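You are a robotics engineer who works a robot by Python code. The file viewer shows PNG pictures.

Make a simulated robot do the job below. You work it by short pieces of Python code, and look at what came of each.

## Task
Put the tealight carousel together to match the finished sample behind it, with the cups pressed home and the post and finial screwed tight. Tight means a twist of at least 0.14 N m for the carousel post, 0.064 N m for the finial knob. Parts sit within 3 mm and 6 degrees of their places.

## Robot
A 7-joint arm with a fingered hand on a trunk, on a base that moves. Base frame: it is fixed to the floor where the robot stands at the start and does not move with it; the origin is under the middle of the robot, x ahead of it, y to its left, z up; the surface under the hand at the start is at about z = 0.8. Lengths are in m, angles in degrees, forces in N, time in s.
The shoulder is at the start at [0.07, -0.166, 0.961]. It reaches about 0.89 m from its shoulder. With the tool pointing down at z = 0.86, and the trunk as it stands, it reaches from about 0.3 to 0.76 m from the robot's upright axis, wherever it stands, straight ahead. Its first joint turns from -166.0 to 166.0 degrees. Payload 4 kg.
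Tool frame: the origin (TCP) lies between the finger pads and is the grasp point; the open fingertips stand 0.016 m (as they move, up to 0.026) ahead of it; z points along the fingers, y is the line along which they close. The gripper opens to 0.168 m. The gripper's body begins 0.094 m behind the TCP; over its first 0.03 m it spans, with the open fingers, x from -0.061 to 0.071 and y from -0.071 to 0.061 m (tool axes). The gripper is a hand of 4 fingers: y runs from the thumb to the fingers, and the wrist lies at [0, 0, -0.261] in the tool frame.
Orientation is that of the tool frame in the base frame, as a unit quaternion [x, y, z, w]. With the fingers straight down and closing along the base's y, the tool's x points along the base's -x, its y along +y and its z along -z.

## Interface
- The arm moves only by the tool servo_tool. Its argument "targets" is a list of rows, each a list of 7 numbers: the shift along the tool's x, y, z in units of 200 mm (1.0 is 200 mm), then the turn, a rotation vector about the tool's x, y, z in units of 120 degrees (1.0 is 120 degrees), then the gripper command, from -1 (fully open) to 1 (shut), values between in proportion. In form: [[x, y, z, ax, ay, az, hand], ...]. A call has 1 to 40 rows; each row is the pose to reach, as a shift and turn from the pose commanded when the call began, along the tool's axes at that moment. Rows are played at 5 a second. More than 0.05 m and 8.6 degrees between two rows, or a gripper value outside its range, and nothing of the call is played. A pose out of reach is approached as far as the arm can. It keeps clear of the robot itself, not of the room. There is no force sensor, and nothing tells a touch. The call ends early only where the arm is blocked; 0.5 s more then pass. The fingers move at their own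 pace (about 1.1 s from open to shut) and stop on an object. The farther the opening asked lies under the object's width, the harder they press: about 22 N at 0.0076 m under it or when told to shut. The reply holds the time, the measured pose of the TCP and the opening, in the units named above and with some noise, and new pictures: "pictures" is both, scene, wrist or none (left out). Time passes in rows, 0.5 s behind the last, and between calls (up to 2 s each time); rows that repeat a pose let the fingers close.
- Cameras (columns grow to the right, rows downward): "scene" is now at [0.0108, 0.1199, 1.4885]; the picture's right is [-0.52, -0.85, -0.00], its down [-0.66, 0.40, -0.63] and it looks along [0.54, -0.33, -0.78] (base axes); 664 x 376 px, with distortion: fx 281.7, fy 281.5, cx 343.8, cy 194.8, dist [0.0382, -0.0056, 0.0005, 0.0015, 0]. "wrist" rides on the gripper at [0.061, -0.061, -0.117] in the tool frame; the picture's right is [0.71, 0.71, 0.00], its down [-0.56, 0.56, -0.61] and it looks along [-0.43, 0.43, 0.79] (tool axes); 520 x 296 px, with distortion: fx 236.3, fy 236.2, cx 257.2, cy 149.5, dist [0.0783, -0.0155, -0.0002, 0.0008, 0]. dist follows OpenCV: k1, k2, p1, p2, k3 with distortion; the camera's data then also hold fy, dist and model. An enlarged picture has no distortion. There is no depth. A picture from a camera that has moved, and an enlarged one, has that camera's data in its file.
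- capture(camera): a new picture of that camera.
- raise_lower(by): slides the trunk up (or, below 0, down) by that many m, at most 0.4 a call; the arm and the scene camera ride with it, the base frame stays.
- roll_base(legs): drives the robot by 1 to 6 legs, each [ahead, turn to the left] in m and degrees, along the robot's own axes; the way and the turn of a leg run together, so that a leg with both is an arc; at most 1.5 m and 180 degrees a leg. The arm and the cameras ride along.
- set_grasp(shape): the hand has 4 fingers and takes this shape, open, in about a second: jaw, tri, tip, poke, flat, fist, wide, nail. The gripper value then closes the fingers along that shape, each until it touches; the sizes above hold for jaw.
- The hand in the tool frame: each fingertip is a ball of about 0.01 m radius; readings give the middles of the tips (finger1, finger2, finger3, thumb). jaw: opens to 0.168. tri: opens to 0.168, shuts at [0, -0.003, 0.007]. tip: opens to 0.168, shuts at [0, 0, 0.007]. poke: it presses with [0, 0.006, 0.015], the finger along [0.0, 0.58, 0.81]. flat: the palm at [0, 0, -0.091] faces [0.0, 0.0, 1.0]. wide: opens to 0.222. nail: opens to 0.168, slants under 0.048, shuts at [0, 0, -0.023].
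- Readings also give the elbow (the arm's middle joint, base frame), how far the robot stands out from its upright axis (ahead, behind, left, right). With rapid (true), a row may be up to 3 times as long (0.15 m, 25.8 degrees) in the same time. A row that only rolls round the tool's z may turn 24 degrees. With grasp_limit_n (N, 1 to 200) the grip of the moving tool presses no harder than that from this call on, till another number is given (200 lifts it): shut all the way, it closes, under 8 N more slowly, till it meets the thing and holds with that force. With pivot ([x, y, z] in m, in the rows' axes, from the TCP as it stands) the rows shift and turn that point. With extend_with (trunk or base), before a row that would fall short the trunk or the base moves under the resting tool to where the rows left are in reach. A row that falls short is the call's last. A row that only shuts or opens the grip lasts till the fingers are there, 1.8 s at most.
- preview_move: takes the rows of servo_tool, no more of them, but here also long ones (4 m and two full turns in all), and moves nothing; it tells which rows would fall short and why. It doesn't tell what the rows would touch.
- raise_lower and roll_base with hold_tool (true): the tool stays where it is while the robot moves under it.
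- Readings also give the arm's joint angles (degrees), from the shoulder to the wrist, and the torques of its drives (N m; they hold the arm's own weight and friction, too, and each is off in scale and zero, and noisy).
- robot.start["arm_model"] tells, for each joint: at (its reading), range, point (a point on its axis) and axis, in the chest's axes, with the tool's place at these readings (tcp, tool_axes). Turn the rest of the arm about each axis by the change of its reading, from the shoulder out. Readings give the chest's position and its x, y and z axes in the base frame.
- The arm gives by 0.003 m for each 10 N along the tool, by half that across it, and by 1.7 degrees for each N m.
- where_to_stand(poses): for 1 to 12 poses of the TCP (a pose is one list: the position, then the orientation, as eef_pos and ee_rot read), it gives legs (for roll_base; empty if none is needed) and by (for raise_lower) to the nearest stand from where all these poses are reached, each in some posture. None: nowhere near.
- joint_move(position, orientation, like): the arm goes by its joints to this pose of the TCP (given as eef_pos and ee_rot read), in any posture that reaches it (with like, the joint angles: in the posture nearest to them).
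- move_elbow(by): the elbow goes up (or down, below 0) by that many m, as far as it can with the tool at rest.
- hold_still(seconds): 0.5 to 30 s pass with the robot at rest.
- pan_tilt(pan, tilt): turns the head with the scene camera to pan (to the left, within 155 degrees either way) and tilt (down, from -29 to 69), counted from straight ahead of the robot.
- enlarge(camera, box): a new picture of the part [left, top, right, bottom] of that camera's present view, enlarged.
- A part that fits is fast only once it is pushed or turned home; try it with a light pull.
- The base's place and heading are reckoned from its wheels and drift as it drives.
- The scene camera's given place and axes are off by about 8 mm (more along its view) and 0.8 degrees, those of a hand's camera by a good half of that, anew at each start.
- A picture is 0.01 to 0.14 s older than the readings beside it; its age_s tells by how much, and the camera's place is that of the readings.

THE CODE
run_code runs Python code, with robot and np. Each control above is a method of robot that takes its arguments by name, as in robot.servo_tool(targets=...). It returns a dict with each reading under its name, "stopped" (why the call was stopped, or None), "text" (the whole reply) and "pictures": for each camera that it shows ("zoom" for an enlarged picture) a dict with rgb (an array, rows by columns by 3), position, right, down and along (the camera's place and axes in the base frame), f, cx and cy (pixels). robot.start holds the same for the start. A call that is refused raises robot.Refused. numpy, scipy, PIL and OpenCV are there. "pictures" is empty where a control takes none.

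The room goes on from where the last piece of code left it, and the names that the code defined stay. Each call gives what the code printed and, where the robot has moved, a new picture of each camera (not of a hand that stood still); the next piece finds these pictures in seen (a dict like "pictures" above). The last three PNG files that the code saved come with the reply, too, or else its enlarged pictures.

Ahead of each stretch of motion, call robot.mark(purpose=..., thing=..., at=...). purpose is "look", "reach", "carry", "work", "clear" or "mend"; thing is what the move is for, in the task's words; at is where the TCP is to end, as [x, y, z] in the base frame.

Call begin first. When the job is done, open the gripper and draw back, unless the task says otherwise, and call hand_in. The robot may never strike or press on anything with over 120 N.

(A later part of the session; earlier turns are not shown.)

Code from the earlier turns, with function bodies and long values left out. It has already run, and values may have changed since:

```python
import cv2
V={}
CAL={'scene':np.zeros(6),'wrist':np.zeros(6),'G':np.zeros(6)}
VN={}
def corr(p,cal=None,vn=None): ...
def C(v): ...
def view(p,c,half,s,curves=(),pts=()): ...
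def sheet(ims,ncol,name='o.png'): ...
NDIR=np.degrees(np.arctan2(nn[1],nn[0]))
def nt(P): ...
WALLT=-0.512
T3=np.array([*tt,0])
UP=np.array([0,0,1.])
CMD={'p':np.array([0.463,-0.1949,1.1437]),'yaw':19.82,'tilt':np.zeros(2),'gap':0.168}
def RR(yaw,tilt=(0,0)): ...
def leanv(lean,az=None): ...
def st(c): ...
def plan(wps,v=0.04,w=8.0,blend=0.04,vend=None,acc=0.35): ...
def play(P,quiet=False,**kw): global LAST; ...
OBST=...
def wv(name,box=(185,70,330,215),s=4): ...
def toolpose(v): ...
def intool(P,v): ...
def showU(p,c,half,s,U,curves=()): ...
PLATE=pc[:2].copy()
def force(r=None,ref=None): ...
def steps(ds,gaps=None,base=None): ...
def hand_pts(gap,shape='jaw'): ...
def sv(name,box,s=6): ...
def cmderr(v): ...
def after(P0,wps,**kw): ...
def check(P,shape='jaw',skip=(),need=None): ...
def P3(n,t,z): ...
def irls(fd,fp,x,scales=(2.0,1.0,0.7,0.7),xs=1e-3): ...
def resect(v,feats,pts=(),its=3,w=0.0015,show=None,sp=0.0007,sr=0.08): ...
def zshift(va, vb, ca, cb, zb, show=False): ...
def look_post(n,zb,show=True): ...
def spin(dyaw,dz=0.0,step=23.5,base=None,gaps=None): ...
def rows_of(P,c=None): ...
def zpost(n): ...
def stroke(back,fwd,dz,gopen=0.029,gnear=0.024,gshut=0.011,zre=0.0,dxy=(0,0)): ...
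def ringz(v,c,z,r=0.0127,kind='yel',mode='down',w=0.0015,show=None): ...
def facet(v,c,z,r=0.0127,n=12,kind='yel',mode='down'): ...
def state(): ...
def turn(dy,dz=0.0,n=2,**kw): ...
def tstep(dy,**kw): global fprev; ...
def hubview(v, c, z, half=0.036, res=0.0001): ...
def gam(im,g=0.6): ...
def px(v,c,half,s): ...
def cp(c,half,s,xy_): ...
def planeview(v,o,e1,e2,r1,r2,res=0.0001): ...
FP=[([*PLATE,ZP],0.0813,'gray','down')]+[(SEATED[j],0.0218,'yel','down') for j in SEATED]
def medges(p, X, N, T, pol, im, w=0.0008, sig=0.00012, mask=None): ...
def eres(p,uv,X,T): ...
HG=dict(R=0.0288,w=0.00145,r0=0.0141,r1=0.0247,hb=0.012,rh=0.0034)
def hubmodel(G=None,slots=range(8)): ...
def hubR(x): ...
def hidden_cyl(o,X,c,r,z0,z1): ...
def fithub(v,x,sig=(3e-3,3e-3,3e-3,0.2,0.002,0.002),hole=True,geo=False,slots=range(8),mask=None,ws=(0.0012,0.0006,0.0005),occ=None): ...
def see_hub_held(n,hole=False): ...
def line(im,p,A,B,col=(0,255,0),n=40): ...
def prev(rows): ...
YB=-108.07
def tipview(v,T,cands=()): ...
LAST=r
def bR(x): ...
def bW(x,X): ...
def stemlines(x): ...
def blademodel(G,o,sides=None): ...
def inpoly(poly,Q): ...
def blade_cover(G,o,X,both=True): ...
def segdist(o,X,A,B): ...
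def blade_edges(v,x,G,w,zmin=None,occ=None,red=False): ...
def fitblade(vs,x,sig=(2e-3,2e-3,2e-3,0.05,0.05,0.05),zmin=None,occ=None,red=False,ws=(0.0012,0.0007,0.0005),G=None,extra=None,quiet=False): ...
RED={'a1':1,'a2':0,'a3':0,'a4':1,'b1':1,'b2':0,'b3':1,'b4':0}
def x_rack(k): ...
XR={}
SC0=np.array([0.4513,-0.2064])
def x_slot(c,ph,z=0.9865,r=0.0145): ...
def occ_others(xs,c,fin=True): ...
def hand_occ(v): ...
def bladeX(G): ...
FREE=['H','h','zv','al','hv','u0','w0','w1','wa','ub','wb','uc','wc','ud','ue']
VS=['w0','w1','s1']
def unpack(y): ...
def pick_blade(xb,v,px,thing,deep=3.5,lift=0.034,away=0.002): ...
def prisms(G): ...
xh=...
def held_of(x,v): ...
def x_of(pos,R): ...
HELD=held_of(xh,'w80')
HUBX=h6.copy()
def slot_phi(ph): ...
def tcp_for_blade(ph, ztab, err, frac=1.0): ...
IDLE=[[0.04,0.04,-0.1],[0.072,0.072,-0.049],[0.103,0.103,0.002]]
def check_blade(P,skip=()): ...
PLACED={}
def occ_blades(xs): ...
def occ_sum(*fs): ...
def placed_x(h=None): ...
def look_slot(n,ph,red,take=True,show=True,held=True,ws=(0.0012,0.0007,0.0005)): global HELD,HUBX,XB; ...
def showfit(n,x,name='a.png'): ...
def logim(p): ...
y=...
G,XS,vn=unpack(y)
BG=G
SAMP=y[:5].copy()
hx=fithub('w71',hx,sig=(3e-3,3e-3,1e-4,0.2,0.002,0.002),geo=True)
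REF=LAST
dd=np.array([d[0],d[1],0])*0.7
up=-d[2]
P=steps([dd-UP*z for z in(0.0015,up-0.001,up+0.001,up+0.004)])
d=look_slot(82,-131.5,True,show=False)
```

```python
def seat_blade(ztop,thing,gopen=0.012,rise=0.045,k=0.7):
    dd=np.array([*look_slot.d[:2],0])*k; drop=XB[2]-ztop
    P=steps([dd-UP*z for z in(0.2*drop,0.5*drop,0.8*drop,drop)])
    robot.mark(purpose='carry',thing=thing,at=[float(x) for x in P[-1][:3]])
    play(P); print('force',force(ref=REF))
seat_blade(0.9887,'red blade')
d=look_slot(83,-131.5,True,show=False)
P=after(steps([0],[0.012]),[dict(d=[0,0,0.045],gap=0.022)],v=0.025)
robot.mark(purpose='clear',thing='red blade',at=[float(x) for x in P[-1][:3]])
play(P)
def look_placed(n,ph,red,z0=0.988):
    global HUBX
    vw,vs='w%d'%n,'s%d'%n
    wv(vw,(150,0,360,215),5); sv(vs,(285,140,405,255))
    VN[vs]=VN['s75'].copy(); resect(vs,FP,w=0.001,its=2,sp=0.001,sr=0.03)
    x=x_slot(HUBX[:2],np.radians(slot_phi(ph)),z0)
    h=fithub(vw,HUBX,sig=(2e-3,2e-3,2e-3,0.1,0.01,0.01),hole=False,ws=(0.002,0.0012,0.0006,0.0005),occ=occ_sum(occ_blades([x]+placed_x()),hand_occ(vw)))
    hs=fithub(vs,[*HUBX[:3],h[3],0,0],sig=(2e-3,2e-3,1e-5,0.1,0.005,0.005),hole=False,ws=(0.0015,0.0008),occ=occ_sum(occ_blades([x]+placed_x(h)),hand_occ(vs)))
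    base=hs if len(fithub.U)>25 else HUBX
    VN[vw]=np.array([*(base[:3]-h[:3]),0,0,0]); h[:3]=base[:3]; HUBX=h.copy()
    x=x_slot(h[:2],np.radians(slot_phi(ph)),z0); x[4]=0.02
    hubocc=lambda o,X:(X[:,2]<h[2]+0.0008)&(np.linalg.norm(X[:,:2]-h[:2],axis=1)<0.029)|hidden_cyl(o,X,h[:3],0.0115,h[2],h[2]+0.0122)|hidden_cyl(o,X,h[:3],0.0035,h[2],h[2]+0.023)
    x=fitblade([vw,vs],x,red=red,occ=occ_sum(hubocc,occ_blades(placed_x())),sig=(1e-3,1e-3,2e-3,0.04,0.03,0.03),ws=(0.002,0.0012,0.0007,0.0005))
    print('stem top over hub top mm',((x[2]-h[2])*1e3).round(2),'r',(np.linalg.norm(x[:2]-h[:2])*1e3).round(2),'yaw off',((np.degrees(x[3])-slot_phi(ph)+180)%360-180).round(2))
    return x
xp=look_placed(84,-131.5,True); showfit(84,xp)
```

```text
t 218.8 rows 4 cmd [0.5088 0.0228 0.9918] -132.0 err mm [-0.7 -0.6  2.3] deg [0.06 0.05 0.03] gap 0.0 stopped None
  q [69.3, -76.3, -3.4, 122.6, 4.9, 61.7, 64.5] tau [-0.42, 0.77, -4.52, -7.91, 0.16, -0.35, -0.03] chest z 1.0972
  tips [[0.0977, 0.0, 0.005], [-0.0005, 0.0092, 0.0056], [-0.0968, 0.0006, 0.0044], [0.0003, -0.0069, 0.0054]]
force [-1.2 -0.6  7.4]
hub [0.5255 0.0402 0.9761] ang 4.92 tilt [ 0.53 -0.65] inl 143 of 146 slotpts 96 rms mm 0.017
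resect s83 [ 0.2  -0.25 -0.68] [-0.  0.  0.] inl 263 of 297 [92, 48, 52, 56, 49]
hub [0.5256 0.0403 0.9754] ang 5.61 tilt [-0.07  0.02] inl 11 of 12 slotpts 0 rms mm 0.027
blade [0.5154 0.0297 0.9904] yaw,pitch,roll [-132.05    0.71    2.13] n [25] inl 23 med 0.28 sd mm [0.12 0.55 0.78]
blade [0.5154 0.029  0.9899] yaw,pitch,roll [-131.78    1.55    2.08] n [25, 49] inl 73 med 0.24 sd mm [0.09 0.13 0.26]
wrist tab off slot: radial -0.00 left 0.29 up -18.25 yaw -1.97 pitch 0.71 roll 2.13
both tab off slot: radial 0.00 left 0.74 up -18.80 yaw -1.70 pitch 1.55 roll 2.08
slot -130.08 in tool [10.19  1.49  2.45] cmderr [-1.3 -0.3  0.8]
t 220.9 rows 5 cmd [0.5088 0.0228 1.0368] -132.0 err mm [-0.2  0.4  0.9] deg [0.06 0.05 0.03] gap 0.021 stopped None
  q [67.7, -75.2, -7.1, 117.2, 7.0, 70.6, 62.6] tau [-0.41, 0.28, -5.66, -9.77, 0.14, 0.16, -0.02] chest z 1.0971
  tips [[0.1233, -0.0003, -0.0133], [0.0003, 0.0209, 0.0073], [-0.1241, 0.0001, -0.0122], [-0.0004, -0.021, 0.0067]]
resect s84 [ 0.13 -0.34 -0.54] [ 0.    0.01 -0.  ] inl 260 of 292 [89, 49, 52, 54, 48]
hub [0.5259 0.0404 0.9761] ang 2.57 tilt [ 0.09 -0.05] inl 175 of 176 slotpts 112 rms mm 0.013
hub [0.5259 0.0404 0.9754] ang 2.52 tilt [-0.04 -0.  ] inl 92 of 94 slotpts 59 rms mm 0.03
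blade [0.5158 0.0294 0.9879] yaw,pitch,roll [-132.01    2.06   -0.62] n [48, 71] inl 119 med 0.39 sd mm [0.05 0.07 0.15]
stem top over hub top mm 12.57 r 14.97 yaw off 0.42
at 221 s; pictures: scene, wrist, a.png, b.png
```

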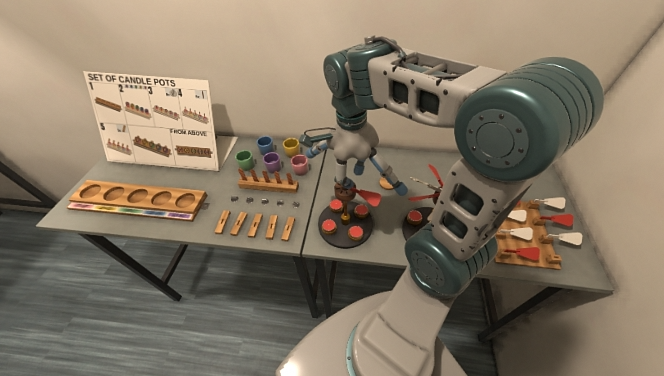

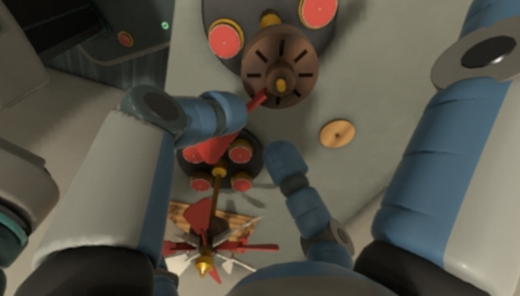

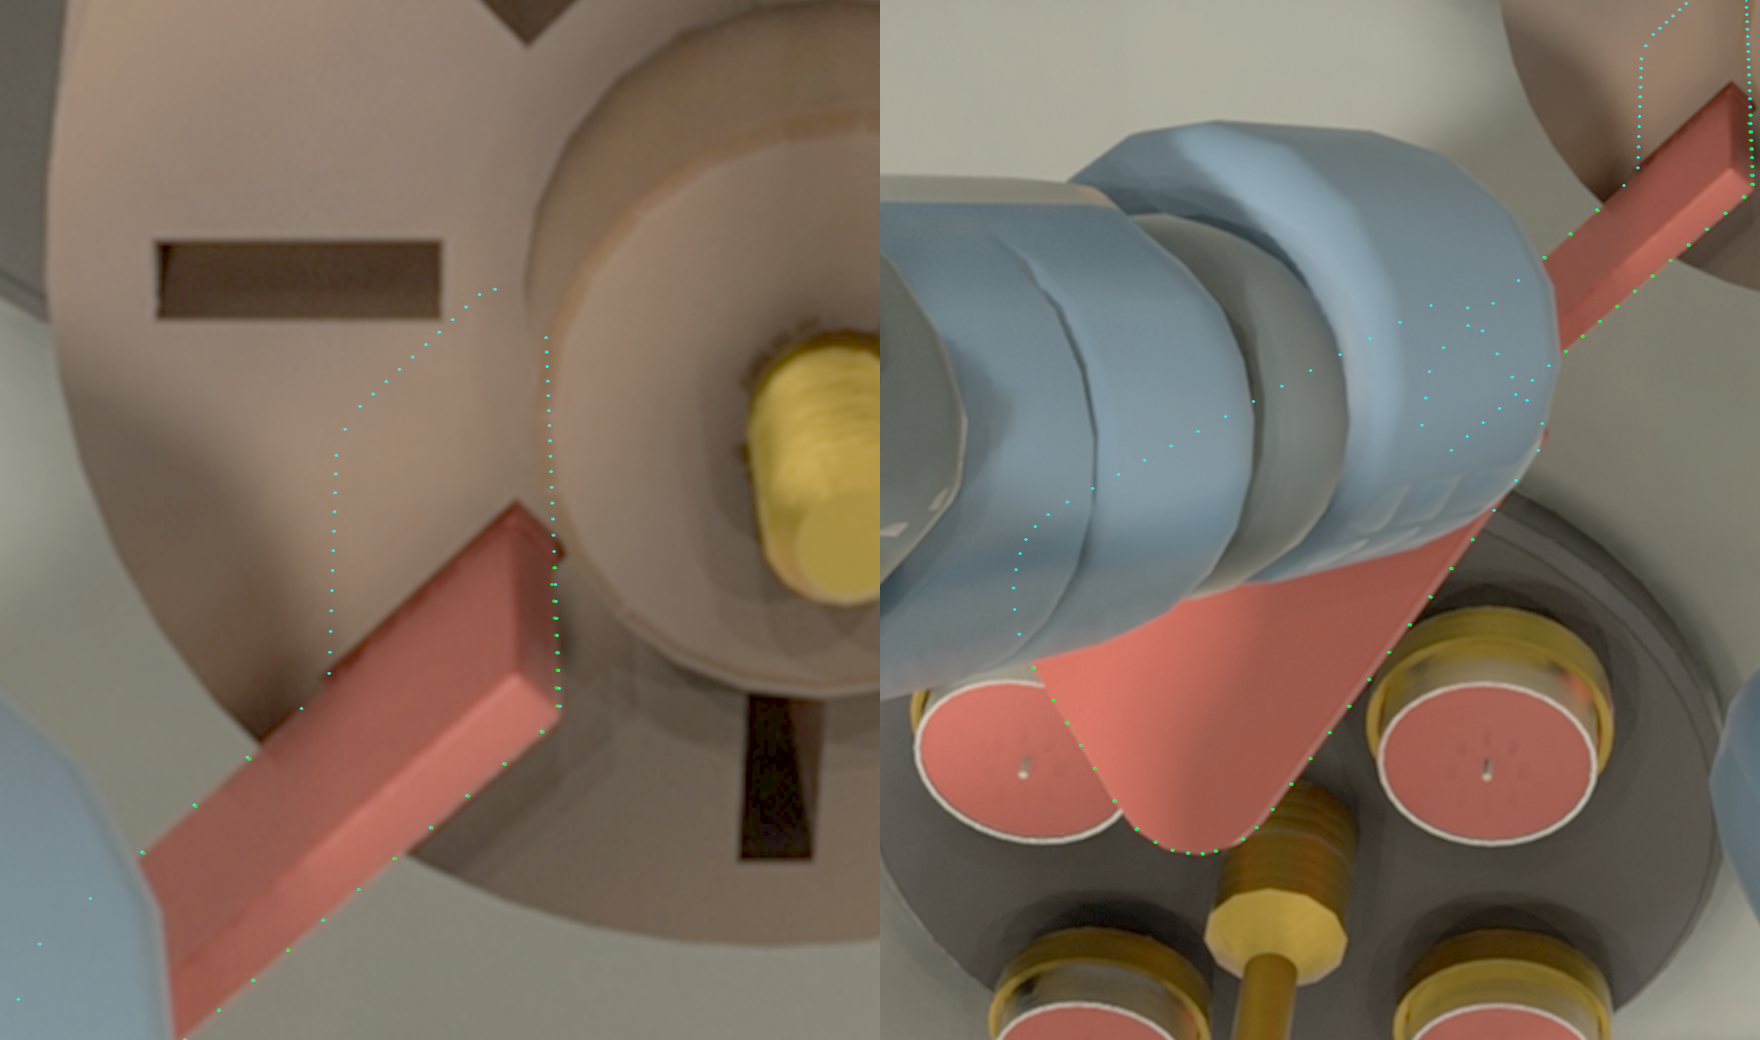

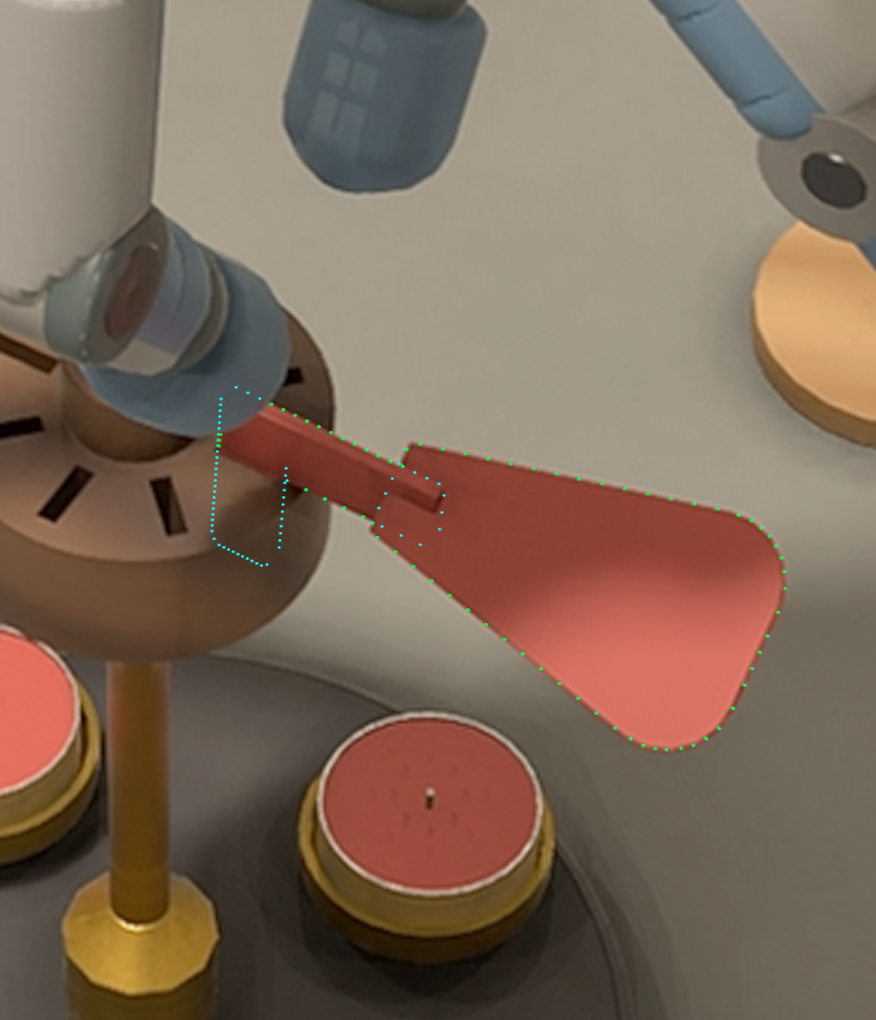

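```python
PLACED[-131.5]=('b1',0.001)
IDLE0=[[0.04,0.04,-0.1],[0.083,0.083,-0.057],[0.1243,0.1243,-0.0128]]; IDLE1=[[0.04,0.04,-0.1],[0.07,0.07,-0.048],[0.097,0.097,0.005]]
OBST['myrotor']=(np.array(PLATE),0.1,0.97,0.997)
def to_rack(k,thing,tilt=(0,0),dt=-0.003,n=None):
    global IDLE
    IDLE=IDLE0; b=nt(XR[k][:3]); hov=P3(b[0],b[1]+dt,0.875)+[0.001,0.001,0]
    c=nt(CMD['p']); first=P3(c[0]+(b[0]-c[0])*0.15,c[1]-0.08,1.068)
    if k[0]=='b': W=[dict(p=first,blend=0.05),dict(p=P3(b[0],-0.29,1.068),yaw=YB,tilt=tilt,blend=0.1),dict(p=hov+[0,0,0.06],blend=0.05),dict(p=hov,v=0.03)]
    else: W=[dict(p=first,blend=0.05),dict(p=P3(b[0],-0.315,1.068),yaw=YB,tilt=tilt,blend=0.06),dict(p=P3(b[0],-0.315,0.905),blend=0.04),dict(p=hov+[0,0,0.008],blend=0.015),dict(p=hov,v=0.02)]
    P=plan(W,v=0.045); check(P,shape='tip',need=0.006)
    robot.mark(purpose='reach',thing=thing,at=[float(x) for x in hov]); play(P)
    v='w%d'%n; wv(v,(165,60,320,225),5)
    t,R=toolpose(v); x=fitblade([v],[*XR[k][:2],0.845,*np.radians([YB,2,0])],zmin=-11,red=RED[k],sig=(1e-3,1e-3,8e-4,0.02,0.005,0.01),ws=(0.002,0.0012,0.0007,0.0005))
    print('off the scene fit',((x[:3]-XR[k][:3])*1e3).round(1),'cmderr',(cmderr(v)*1e3).round(1))
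    sheet([gam(showU(C(v),bW(x,[35,0,-5]),(260,260),1.8,fitblade.E[0]['uv'],[np.zeros((13,3))]+stemlines(x)),0.6)],1,'a.png')
    return x
TW=leanv(2.0,NDIR-90); print(TW, RR(YB,TW).apply([0,0,-1])@T3, RR(YB,-TW).apply([0,0,-1])@T3)
```

```text
[-1.9014  0.6202] 0.034899496702500976 -0.034899496702500976
at 221 s; pictures: none, as the robot has not moved
```

```python
TW=leanv(2.0,NDIR+90)
xb=to_rack('b3','red blade',tilt=TW,n=85)
```

```text
rows 18 {'rwall': (0.0095, 17), 'sample2': (0.0279, 6), 'post': (0.0316, 0), 'myrotor': (0.0241, 0)}
t 224.8 rows 18 cmd [ 0.4155 -0.5221  0.875 ] -108.1 err mm [-0.3  0.5 -0.6] deg [ 0.06  0.06 -0.16] gap 0.0212 stopped None
  q [108.8, -32.5, 47.2, 73.0, -3.0, 61.0, -35.6] tau [0.12, -0.55, -14.08, -8.49, 0.01, 0.02, 0.03] chest z 1.0975
  tips [[0.1233, -0.0003, -0.0133], [0.0003, 0.0209, 0.0073], [-0.1236, 0.0007, -0.0134], [-0.0004, -0.021, 0.0067]]
blade [ 0.4148 -0.5193  0.8452] yaw,pitch,roll [-107.89    1.85   -0.47] n [55] inl 54 med 0.18 sd mm [0.11 0.17 0.36]
off the scene fit [-0.7  1.   1.2] cmderr [-0.5  0.2  0.1]
at 225 s; pictures: scene, wrist, a.png
```

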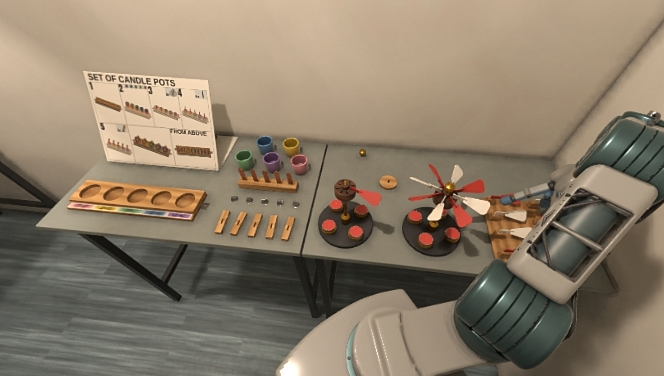

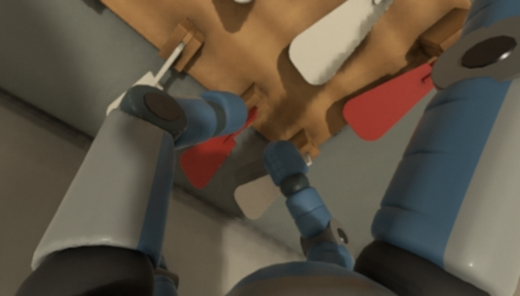

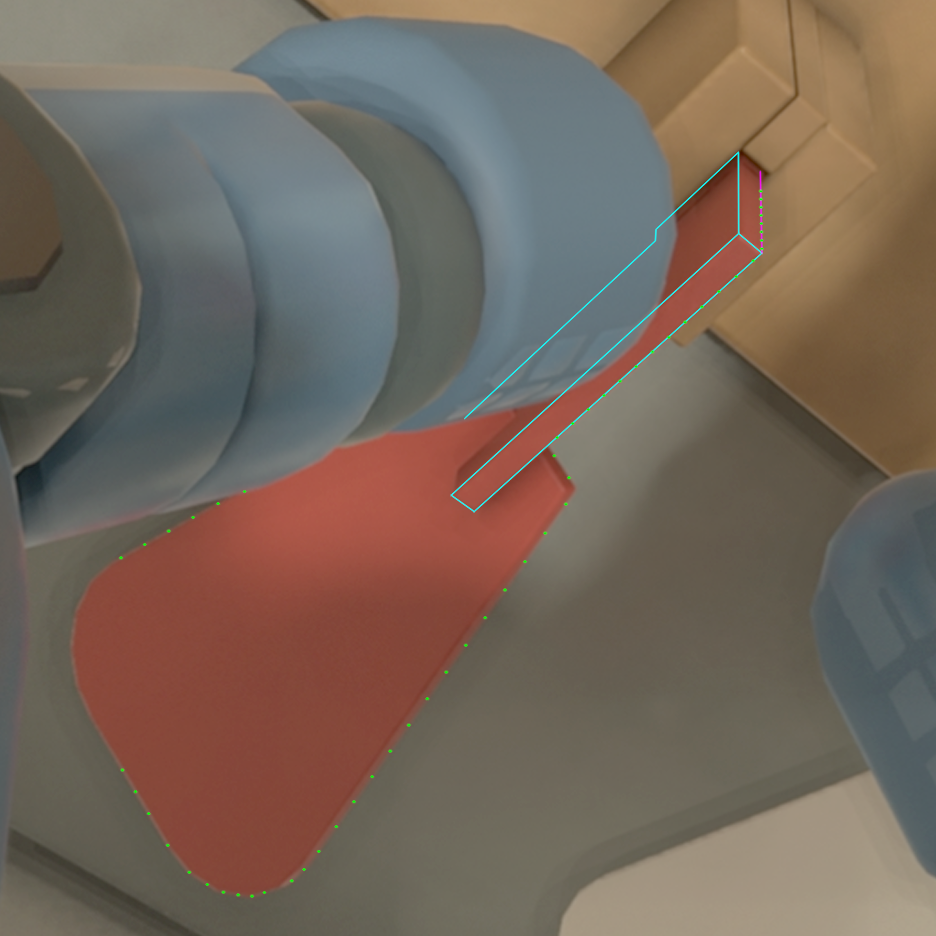

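```python
def pinch_blade(xb,v,px,thing,deep=3.2,lim=2):
    g=bW(xb,[px,0,-deep])-RR(CMD['yaw'],CMD['tilt']).apply([0,0,0.0065])-cmderr(v)
    print('pinch at nt',nt(g+cmderr(v)).round(4),'wall gap mm',((nt(g+cmderr(v))[1]-0.1343-WALLT)*1e3).round(1),'move',((g-CMD['p'])*1e3).round(1))
    P=plan([dict(p=g+[0,0,0.011],blend=0.006),dict(p=g)],v=0.012)
    P=np.vstack([P,steps([0,0],[0.008,0],P[-1])])
    robot.mark(purpose='reach',thing=thing,at=[float(x) for x in g])
    play(P,grasp_limit_n=lim); return g
g=pinch_blade(xb,'w85',8,'red blade')
wv('w86',(165,60,320,225),5); sv('s86',(470,170,570,260))
t,R=toolpose('w86'); x=fitblade(['w86'],xb,zmin=-11,red=True,sig=(1e-3,1e-3,1e-3,0.02,0.02,0.03)); print('in tool',(intool(x[:3],'w86')*1e3).round(2))
sheet([gam(C('w86')['rgb'],0.6),gam(C('s86')['rgb'],0.7)],2,'a.png')
```

```text
pinch at nt [ 0.5554 -0.3732] wall gap mm 4.5 move [ -2.8  -5.  -26.8]
t 227.5 rows 7 cmd [ 0.4128 -0.5272  0.8482] -108.1 err mm [-0.9 -1.6  0. ] deg [ 0.06  0.06 -0.16] gap 0.0 stopped None
  q [110.6, -34.3, 51.5, 71.0, -2.7, 58.7, -36.0] tau [-0.35, -0.17, -13.64, -8.75, -0.22, -0.25, 0.01] chest z 1.0976
  tips [[0.1224, -0.0002, -0.0108], [-0.0002, 0.0103, 0.0064], [-0.1221, -0.0003, -0.0106], [-0.0007, -0.0084, 0.0075]]
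blade [ 0.4156 -0.5194  0.8448] yaw,pitch,roll [-107.85    1.95   -2.27] n [36] inl 36 med 0.14 sd mm [0.24 0.38 0.69]
in tool [8.85 0.86 3.89]
at 228 s; pictures: scene, wrist, a.png
```

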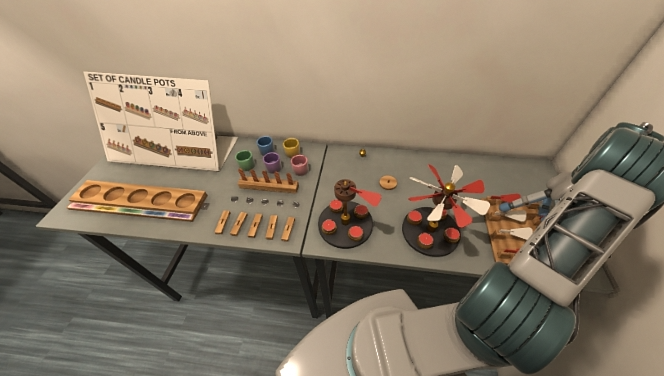

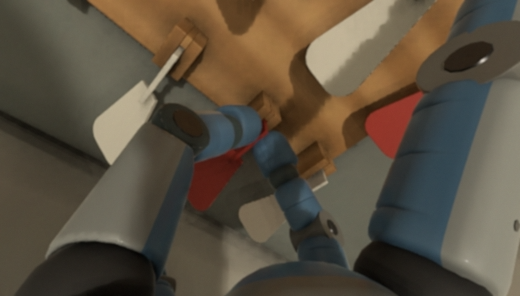

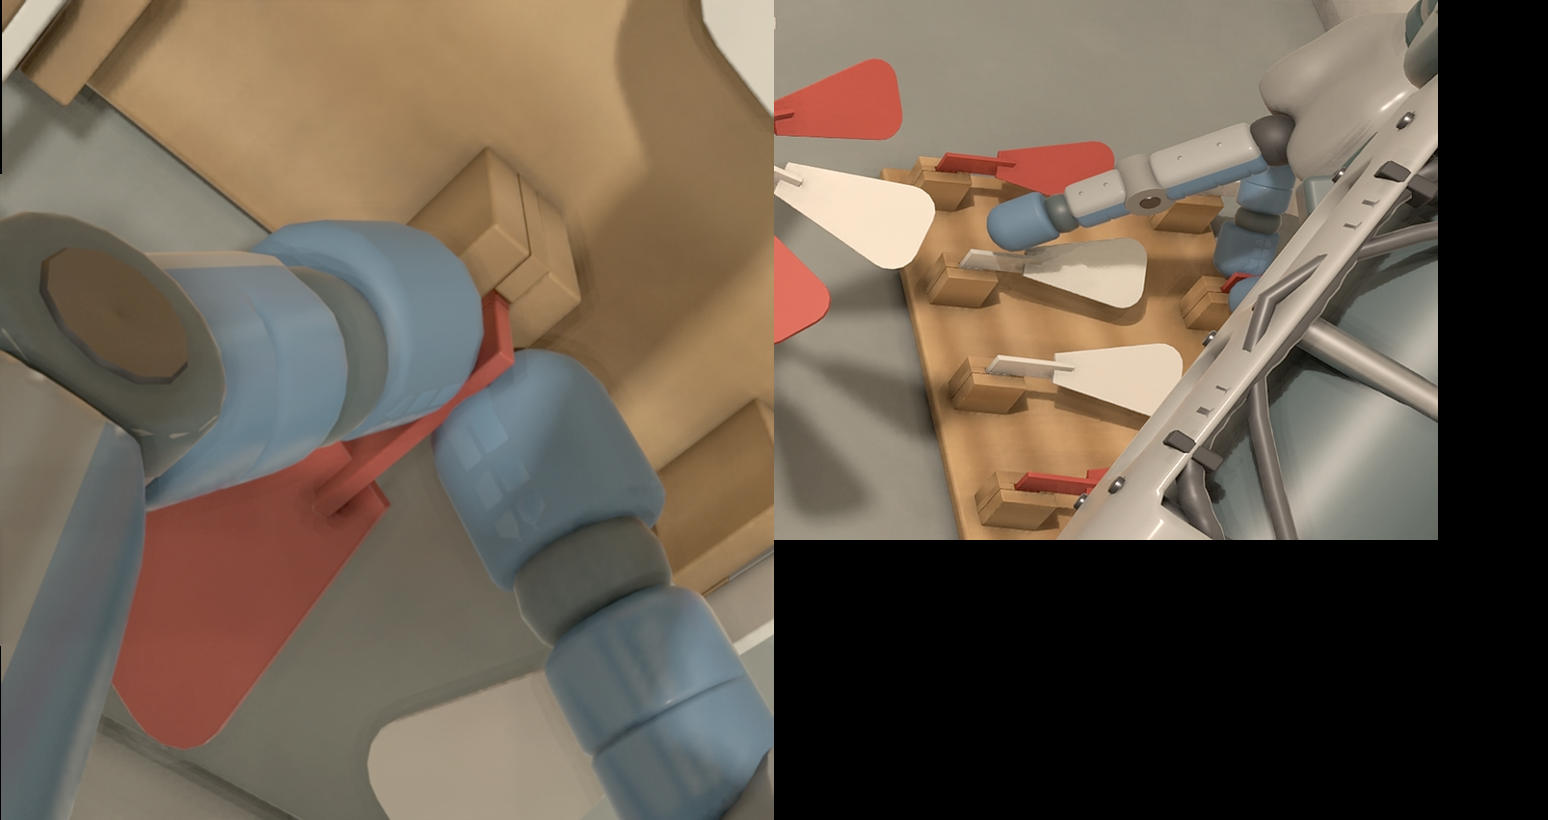

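```python
def lift_blade(k,n,x,thing,lim=2,away=0.003):
    global HELD
    t,R=toolpose('w%d'%(n-1)); 
    P=steps([0.002,0.007,0.015,0.025,UP*0.034+T3*away])
    robot.mark(purpose='carry',thing=thing,at=[float(v) for v in P[-1][:3]])
    play(P,grasp_limit_n=lim)
    v='w%d'%n; wv(v,(165,60,320,225),5); t,R=toolpose(v); x0=x_of(t+R.apply(HELD[0]),R*HELD[1])
    xh=fitblade([v],x0,red=RED[k],ws=(0.0016,0.001,0.0007,0.0005),sig=(1e-3,1e-3,1e-3,0.03,0.03,0.03))
    HELD=held_of(xh,v); print('in tool',(HELD[0]*1e3).round(2))
    sheet([gam(showU(C(v),bW(xh,[30,0,-10]),(260,290),1.8,fitblade.E[0]['uv']),0.6)],1,'a.png'); return xh
HELD=held_of(x,'w86')
xh=lift_blade('b3',87,x,'red blade')
```

```text
t 229.1 rows 5 cmd [ 0.4137 -0.5243  0.8822] -108.1 err mm [ 0.4 -0.6  0.3] deg [ 0.06  0.06 -0.07] gap 0.0 stopped None
  q [110.0, -33.7, 47.4, 71.3, -3.1, 62.4, -35.5] tau [-0.26, 0.54, -13.79, -9.5, -0.06, 0.19, 0.01] chest z 1.0976
  tips [[0.1187, 0.0002, -0.0087], [-0.0002, 0.0103, 0.0064], [-0.1157, 0.0006, -0.0057], [-0.0001, -0.0085, 0.0075]]
blade [ 0.4169 -0.5162  0.8792] yaw,pitch,roll [-107.75    3.1    -2.44] n [61] inl 61 med 0.25 sd mm [0.1  0.09 0.23]
in tool [9.32 0.54 3.01]
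at 229 s; pictures: scene, wrist, a.png
```

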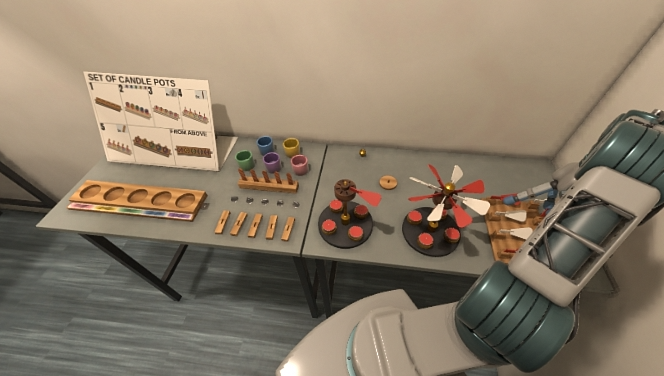

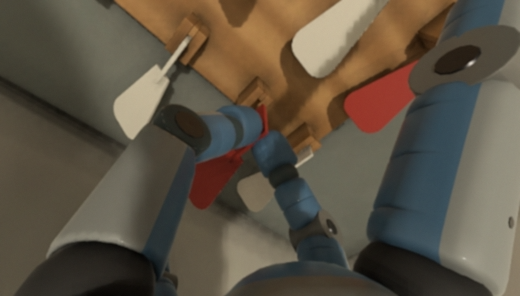

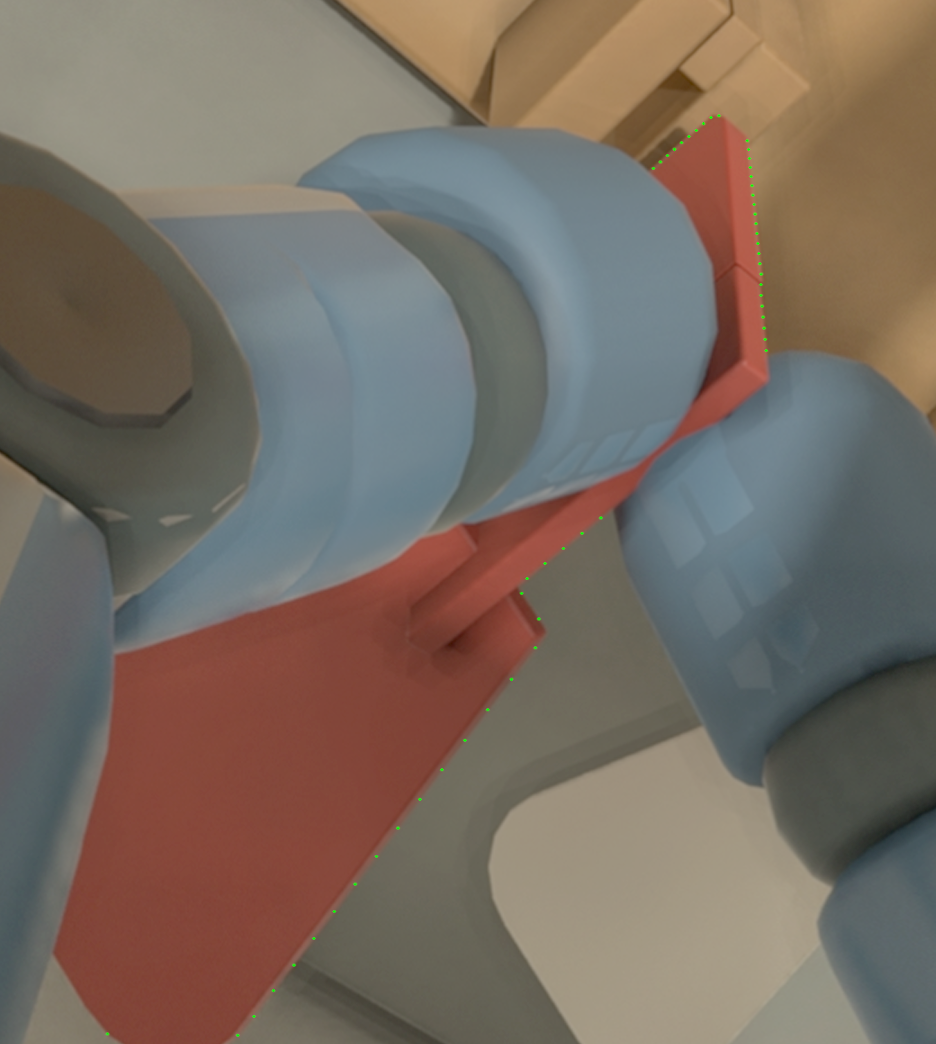

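```python
ERRB=np.array([-0.0009,-0.0006,-0.0005])
def to_slot(k,ph,thing,n,lim=3,ztab=0.0035,frac=1.0):
    global IDLE
    IDLE=[[0.04,0.04,-0.1],[0.078,0.078,-0.053],[0.113,0.113,-0.003]]
    ph=slot_phi(ph); hov,yw,tl=tcp_for_blade(ph,ztab,ERRB,frac); print(ph,hov,yw,tl)
    c=nt(CMD['p'])
    if k[0]=='b': W=[dict(p=P3(c[0],-0.33,1.09),blend=0.12)]
    else: W=[dict(p=P3(c[0],-0.315,CMD['p'][2]+0.012),blend=0.025,v=0.03),dict(p=P3(c[0],-0.315,1.09),blend=0.06)]
    P=plan(W+[dict(p=hov+[0,0,0.06],yaw=yw,tilt=tl,blend=0.035),dict(p=hov,v=0.02)],v=0.045); check(P,shape='tip',need=0.002)
    res=check_blade(P,skip=('myrotor',)); assert min(res['sample'][0],res['sample2'][0])>0.012
    robot.mark(purpose='carry',thing=thing,at=[float(x) for x in hov])
    play(P,grasp_limit_n=lim)
    d=look_slot(n,ph,RED[k],show=False,ws=(0.0025,0.0015,0.001,0.0007,0.0005)); showfit(n,XB); return d
d=to_slot('b3',-222,'red blade',88)
```

```text
-222.4334208640114 [0.5098 0.0576 1.0158] -222.9083001530032 [-0.9907  2.4932]
rows 22 {'rwall': (0.0194, 0), 'post': (0.0095, 21), 'myhub': (0.0231, 21), 'myrotor': (0.0016, 21)}
Traceback (most recent call last):
  File "code138", line 14, in <module>
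    d=to_slot('b3',-222,'red blade',88)
  File "code138", line 9, in to_slot
    P=plan(W+[dict(p=hov+[0,0,0.06],yaw=yw,tilt=tl,blend=0.035),dict(p=hov,v=0.02)],v=0.045); check(P,shape='tip',need=0.002)
                                                                                              ~~~~~^^^^^^^^^^^^^^^^^^^^^^^^^^
  File "code61", line 20, in check
    assert not bad,bad
           ^^^^^^^
AssertionError: {'myrotor': (0.0016, 21)}
at 229 s; pictures: none, as the robot has not moved
```

```python
def blade_cloud():
    X,_,E3=bladeX(BG); a=np.radians(BG['al']); G=[[u,w*np.cos(a),BG['zv']+w*np.sin(a)+1.3] for u in np.arange(28,84,3.) for w in np.linspace(-1,1,9)*min(17,6.9+(u-27)*0.225)]
    return np.vstack([X+E3,X-E3,G])
def rotor_gap(P,rad_extra=0.002,idle=None,verbose=True):
    Q=[bW(x,blade_cloud()) for x in placed_x()]
    if not Q: return 1
    Q=np.vstack(Q); best=(9,0,None); bb=(9,0); Xh=HELD[1].apply(blade_cloud()[::3]*1e-3)+HELD[0]
    P=np.vstack([st(CMD),P]); P=np.array([P[i]+(P[i+1]-P[i])*u for i in range(len(P)-1) for u in(0.33,0.66,1)])
    for j,s in enumerate(P):
        if np.linalg.norm(s[:2]-PLATE)>0.26 or s[2]>1.06: continue
        H=hand_pts(max(s[6],0.0005),'tip'); R=RR(s[3],s[4:6]); W=R.apply(H[:,:3])+s[:3]
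        d=np.linalg.norm(W[:,None]-Q[None],axis=2).min(1)-H[:,3]-rad_extra
        if d.min()<best[0]: best=(round(float(d.min()),4),j//3,H[d.argmin(),:3].round(3))
        if s[6]<0.002:
            db=np.linalg.norm((R.apply(Xh)+s[:3])[:,None]-Q[None,::3],axis=2).min()
            if db<bb[0]: bb=(round(float(db),4),j//3)
    if verbose: print('hand to fitted blades',best,'held blade to them',bb)
    return min(best[0],bb[0])
def to_slot(k,ph,thing,n,lim=3,ztab=0.0035,frac=1.0):
    global IDLE
    IDLE=[[0.04,0.04,-0.1],[0.078,0.078,-0.053],[0.113,0.113,-0.003]]
    ph=slot_phi(ph); hov,yw,tl=tcp_for_blade(ph,ztab,ERRB,frac); print(ph,hov,yw,tl)
    c=nt(CMD['p'])
    if k[0]=='b': W=[dict(p=P3(c[0],-0.33,1.09),blend=0.12)]
    else: W=[dict(p=P3(c[0],-0.315,CMD['p'][2]+0.012),blend=0.025,v=0.03),dict(p=P3(c[0],-0.315,1.09),blend=0.06)]
    P=plan(W+[dict(p=hov+[0,0,0.06],yaw=yw,tilt=tl,blend=0.035),dict(p=hov,v=0.02)],v=0.045); check(P,shape='tip',need=0.004,skip=('myrotor',))
    res=check_blade(P,skip=('myrotor',)); assert min(res['sample'][0],res['sample2'][0])>0.012; assert rotor_gap(P)>0.004
    robot.mark(purpose='carry',thing=thing,at=[float(x) for x in hov])
    play(P,grasp_limit_n=lim)
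    d=look_slot(n,ph,RED[k],show=False,ws=(0.0025,0.0015,0.001,0.0007,0.0005)); showfit(n,XB); return d
d=to_slot('b3',-222,'red blade',88)
```

```text
-222.4334208640114 [0.5098 0.0576 1.0158] -222.9083001530032 [-0.9907  2.4932]
rows 22 {'rwall': (0.0194, 0), 'post': (0.0095, 21), 'myhub': (0.0231, 21)}
blade {'sample2': (0.024, 11), 'post': (0.0051, 21), 'myhub': (0.0039, 21)}
hand to fitted blades (0.0198, 21, array([0.   , 0.01 , 0.006])) held blade to them (0.0192, 21)
t 233.8 rows 22 cmd [0.5098 0.0576 1.0158] -222.9 err mm [-1.2  0.4 -1. ] deg [-0.1   0.03  0.35] gap 0.0 stopped None
  q [44.6, -47.6, -13.3, 127.9, -0.1, 68.2, 155.5] tau [0.07, 0.14, -4.65, -9.05, -0.14, 0.01, -0.02] chest z 1.0974
  tips [[0.1142, -0.0001, -0.0037], [-0.0002, 0.0103, 0.0064], [-0.1112, 0.0003, -0.0035], [-0.0001, -0.0085, 0.0075]]
hub [0.5259 0.0411 0.9759] ang 2.53 tilt [0.08 0.04] inl 150 of 152 slotpts 99 rms mm 0.022
resect s88 [ 0.1  -0.31 -0.57] [-0.  0.  0.] inl 255 of 293 [87, 49, 53, 56, 48]
hub [0.5259 0.0404 0.9754] ang 2.54 tilt [-0.02 -0.05] inl 41 of 46 slotpts 21 rms mm 0.032
blade [0.5151 0.051  1.0111] yaw,pitch,roll [137.72   0.68   1.37] n [57] inl 56 med 0.22 sd mm [0.16 0.08 0.27]
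blade [0.5147 0.0508 1.0099] yaw,pitch,roll [137.58   0.     1.66] n [58, 69] inl 117 med 0.45 sd mm [0.07 0.04 0.11]
wrist tab off slot: radial 0.22 left 0.32 up 2.35 yaw 0.18 pitch 0.68 roll 1.37
both tab off slot: radial 0.80 left 0.89 up 1.25 yaw 0.05 pitch 0.00 roll 1.66
slot -222.47 in tool [9.34 0.97 3.85] cmderr [-1.1  0.3 -1.9]
at 234 s; pictures: scene, wrist, a.png, b.png
```

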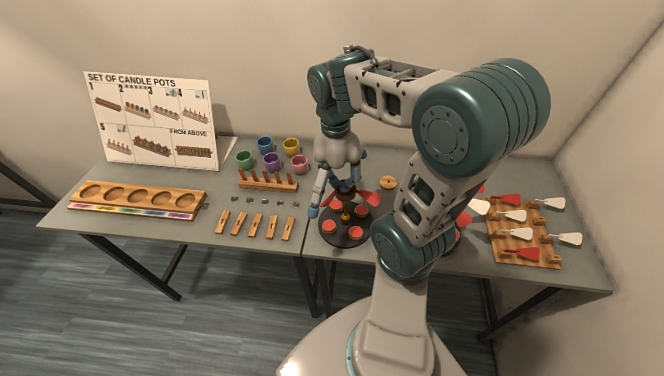

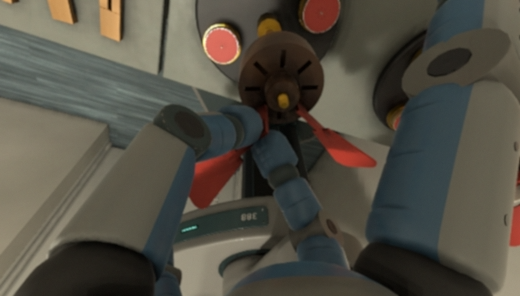

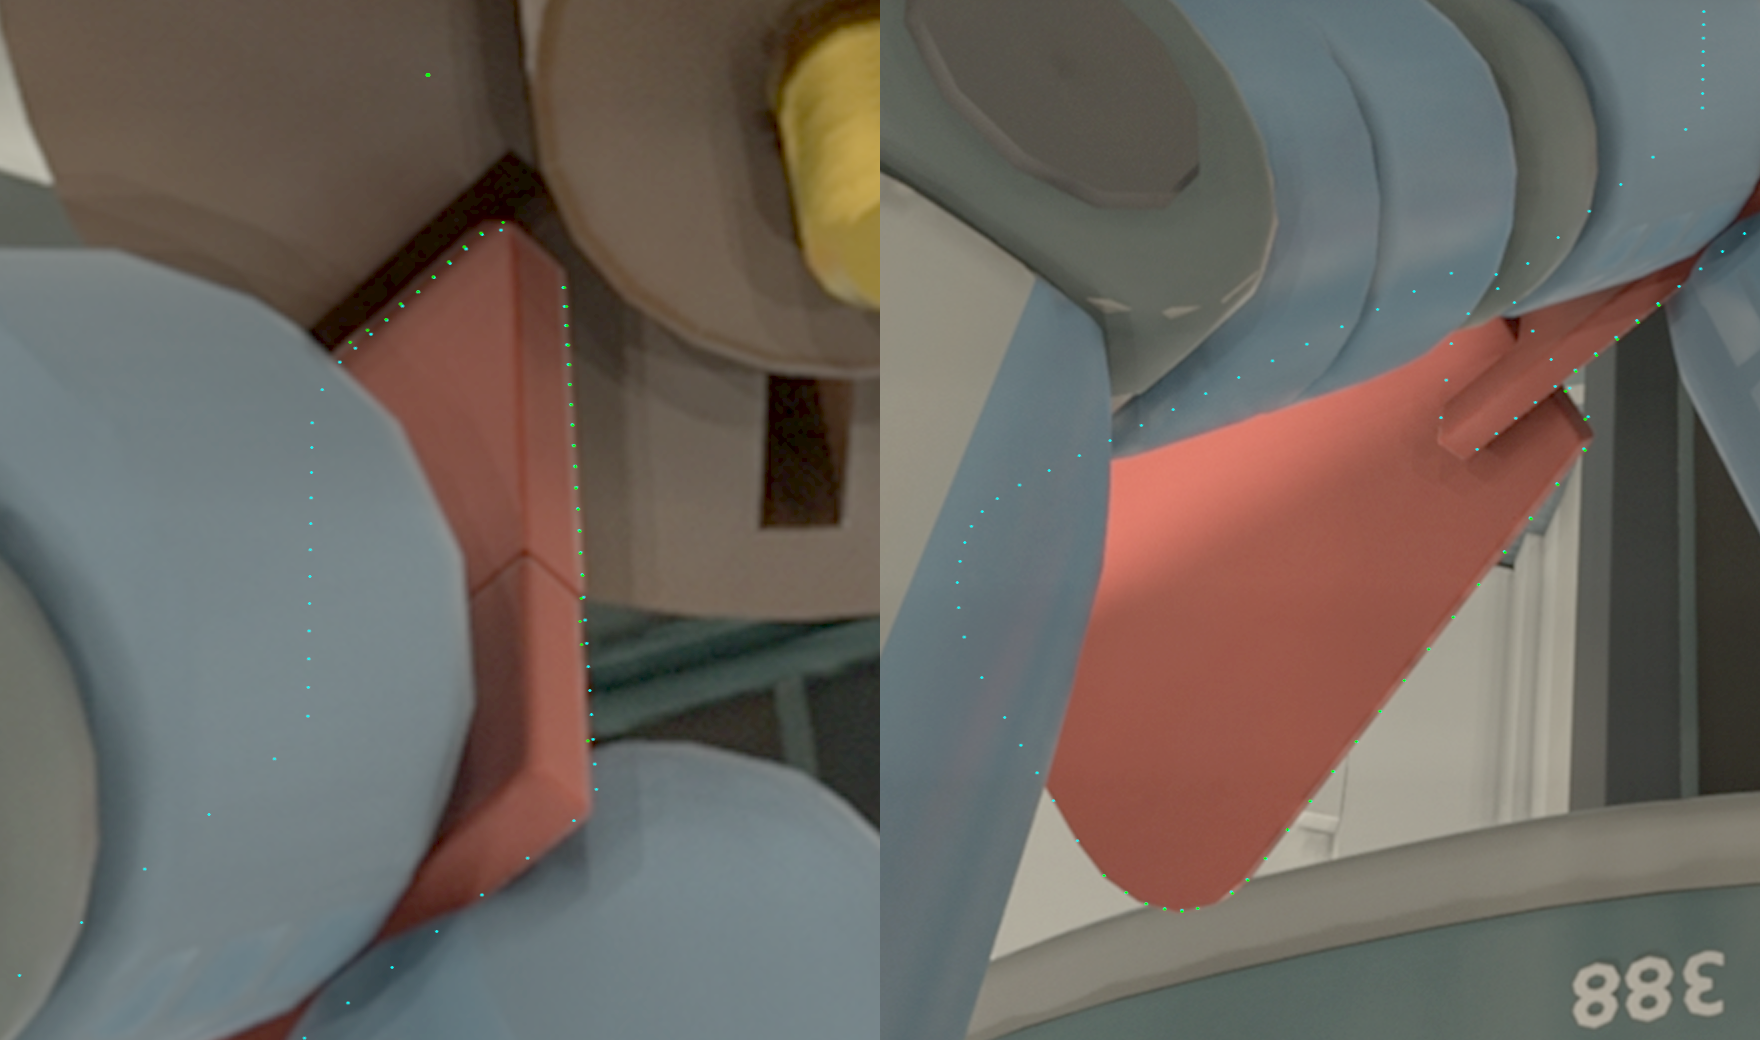

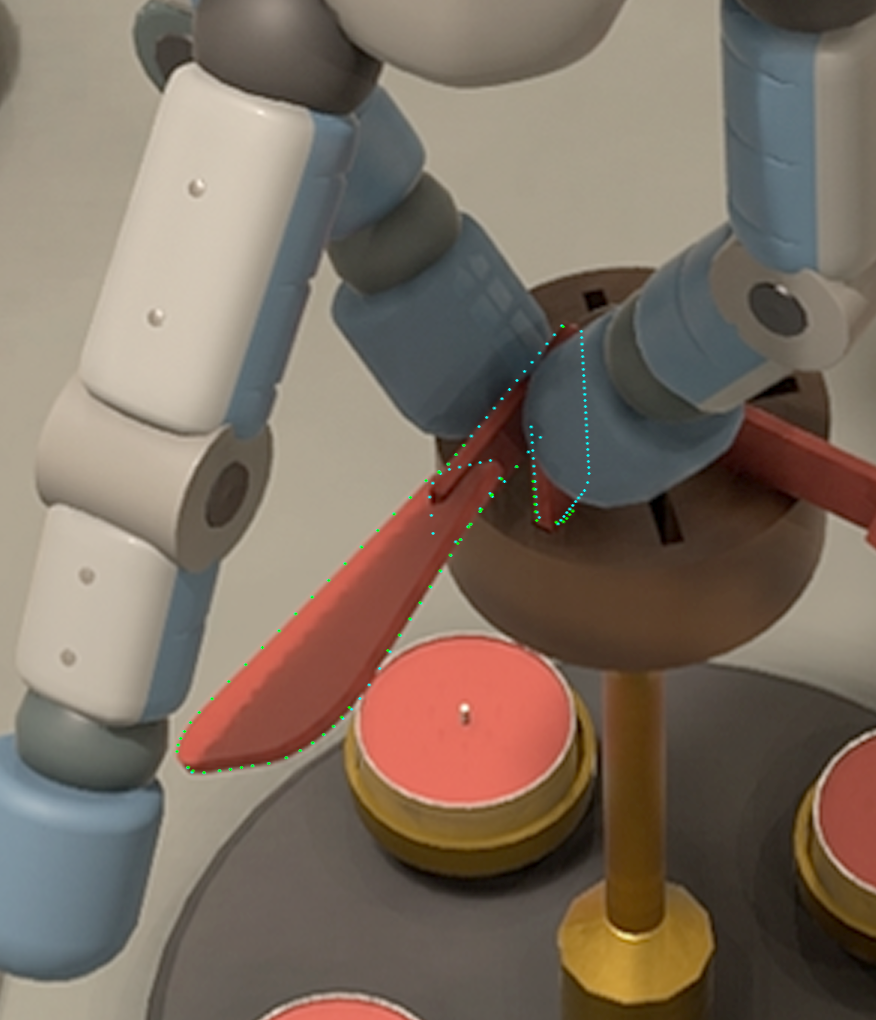

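```python
x88=XB.copy(); R=bR(x88)
a=view('s88',bW(x88,[7,0,-28]),(28,30),14); b=view('w88',bW(x88,[3,0,-26]),(65,70),6)
sheet([gam(a,0.5),gam(b,0.5)],2,'a.png')
def hubocc_f(h): return lambda o,X:(X[:,2]<h[2]+0.0002)&(np.linalg.norm(X[:,:2]-h[:2],axis=1)<0.029)&False|hidden_cyl(o,X,h[:3],0.0115,h[2],h[2]+0.0122)|hidden_cyl(o,X,h[:3],0.0035,h[2],h[2]+0.023)
for D_ in(33.3,33.6,33.9,34.2,34.5):
    G=dict(BG,D=D_); print('D',D_)
    for vs_ in(['w88'],['w88','s88']):
        x=fitblade(vs_,x88,red=True,G=G,occ=hubocc_f(HUBX),sig=(2e-3,2e-3,2e-3,0.03,0.03,0.03),ws=(0.0008,0.0006,0.0005),quiet=True)
        xs=x_slot(HUBX[:2],np.radians(look_slot.ph),HUBX[2],0.01945); dd=bR(xs).inv().apply(bW(x,[5,0,-D_])-xs[:3]); Rb=bR(x); rs=[]
        for e in fitblade.E:
            r=eres(e['p'],e['uv'],Rb.apply(e['X']*1e-3)+x[:3],Rb.apply(e['T']))*1e3; rs.append({int(t):round(float(np.median(r[e['tag']==t])),2) for t in(0,2,4,7,100,112) if (e['tag']==t).sum()>1})
        print('  ',vs_,(dd*1e3).round(2),np.degrees(x[4:]).round(2),(intool(x[:3],'w88')*1e3).round(2),rs)
```

```text
D 33.3
   ['w88'] [0.25 0.34 2.32] [0.66 1.37] [9.48 0.64 2.7 ] [{0: -0.0, 2: 0.0, 7: 0.0, 112: 0.02}]
   ['w88', 's88'] [0.82 0.9  1.21] [-0.04  1.69] [9.35 0.98 3.9 ] [{0: -0.01, 2: -0.08, 7: -0.16, 112: 0.02}, {2: 0.45, 4: 0.22, 7: 0.01, 100: 0.05, 112: 0.11}]
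D 33.6
   ['w88'] [0.39 0.54 1.83] [0.61 1.52] [9.38 0.73 2.9 ] [{0: -0.01, 2: 0.01, 7: -0.0, 112: 0.02}]
   ['w88', 's88'] [0.84 0.97 0.98] [0.03 1.72] [9.28 1.03 3.82] [{0: -0.01, 2: -0.04, 7: -0.1, 112: 0.02}, {2: 0.29, 4: 0.25, 7: 0.01, 100: 0.05, 112: 0.11}]
D 33.9
   ['w88'] [0.65 0.84 1.16] [0.44 1.67] [9.22 0.93 3.3 ] [{0: -0.01, 2: -0.0, 7: 0.02, 112: 0.02}]
   ['w88', 's88'] [0.87 1.06 0.75] [0.07 1.78] [9.23 1.07 3.75] [{0: -0.01, 2: -0.03, 7: -0.05, 112: 0.02}, {2: 0.12, 4: 0.28, 7: 0.0, 100: 0.05, 112: 0.08}]
D 34.2
   ['w88'] [0.81 1.07 0.64] [0.38 1.83] [9.1  1.05 3.53] [{0: -0.01, 2: 0.01, 7: 0.02, 112: 0.02}]
   ['w88', 's88'] [0.89 1.12 0.53] [0.13 1.88] [9.17 1.07 3.66] [{0: -0.01, 2: 0.01, 7: -0.01, 112: 0.01}, {2: -0.01, 4: 0.31, 7: -0.02, 100: 0.05, 112: 0.02}]
D 34.5
   ['w88'] [0.99 1.31 0.1 ] [0.29 1.99] [8.97 1.17 3.79] [{0: -0.01, 2: 0.02, 7: 0.02, 112: 0.01}]
   ['w88', 's88'] [0.91 1.18 0.29] [0.17 1.95] [9.13 1.08 3.61] [{0: 0.02, 2: 0.06, 7: -0.01, 112: -0.01}, {2: -0.17, 4: 0.34, 7: -0.02, 100: 0.02, 112: -0.0}]
at 234 s; pictures: a.png
```

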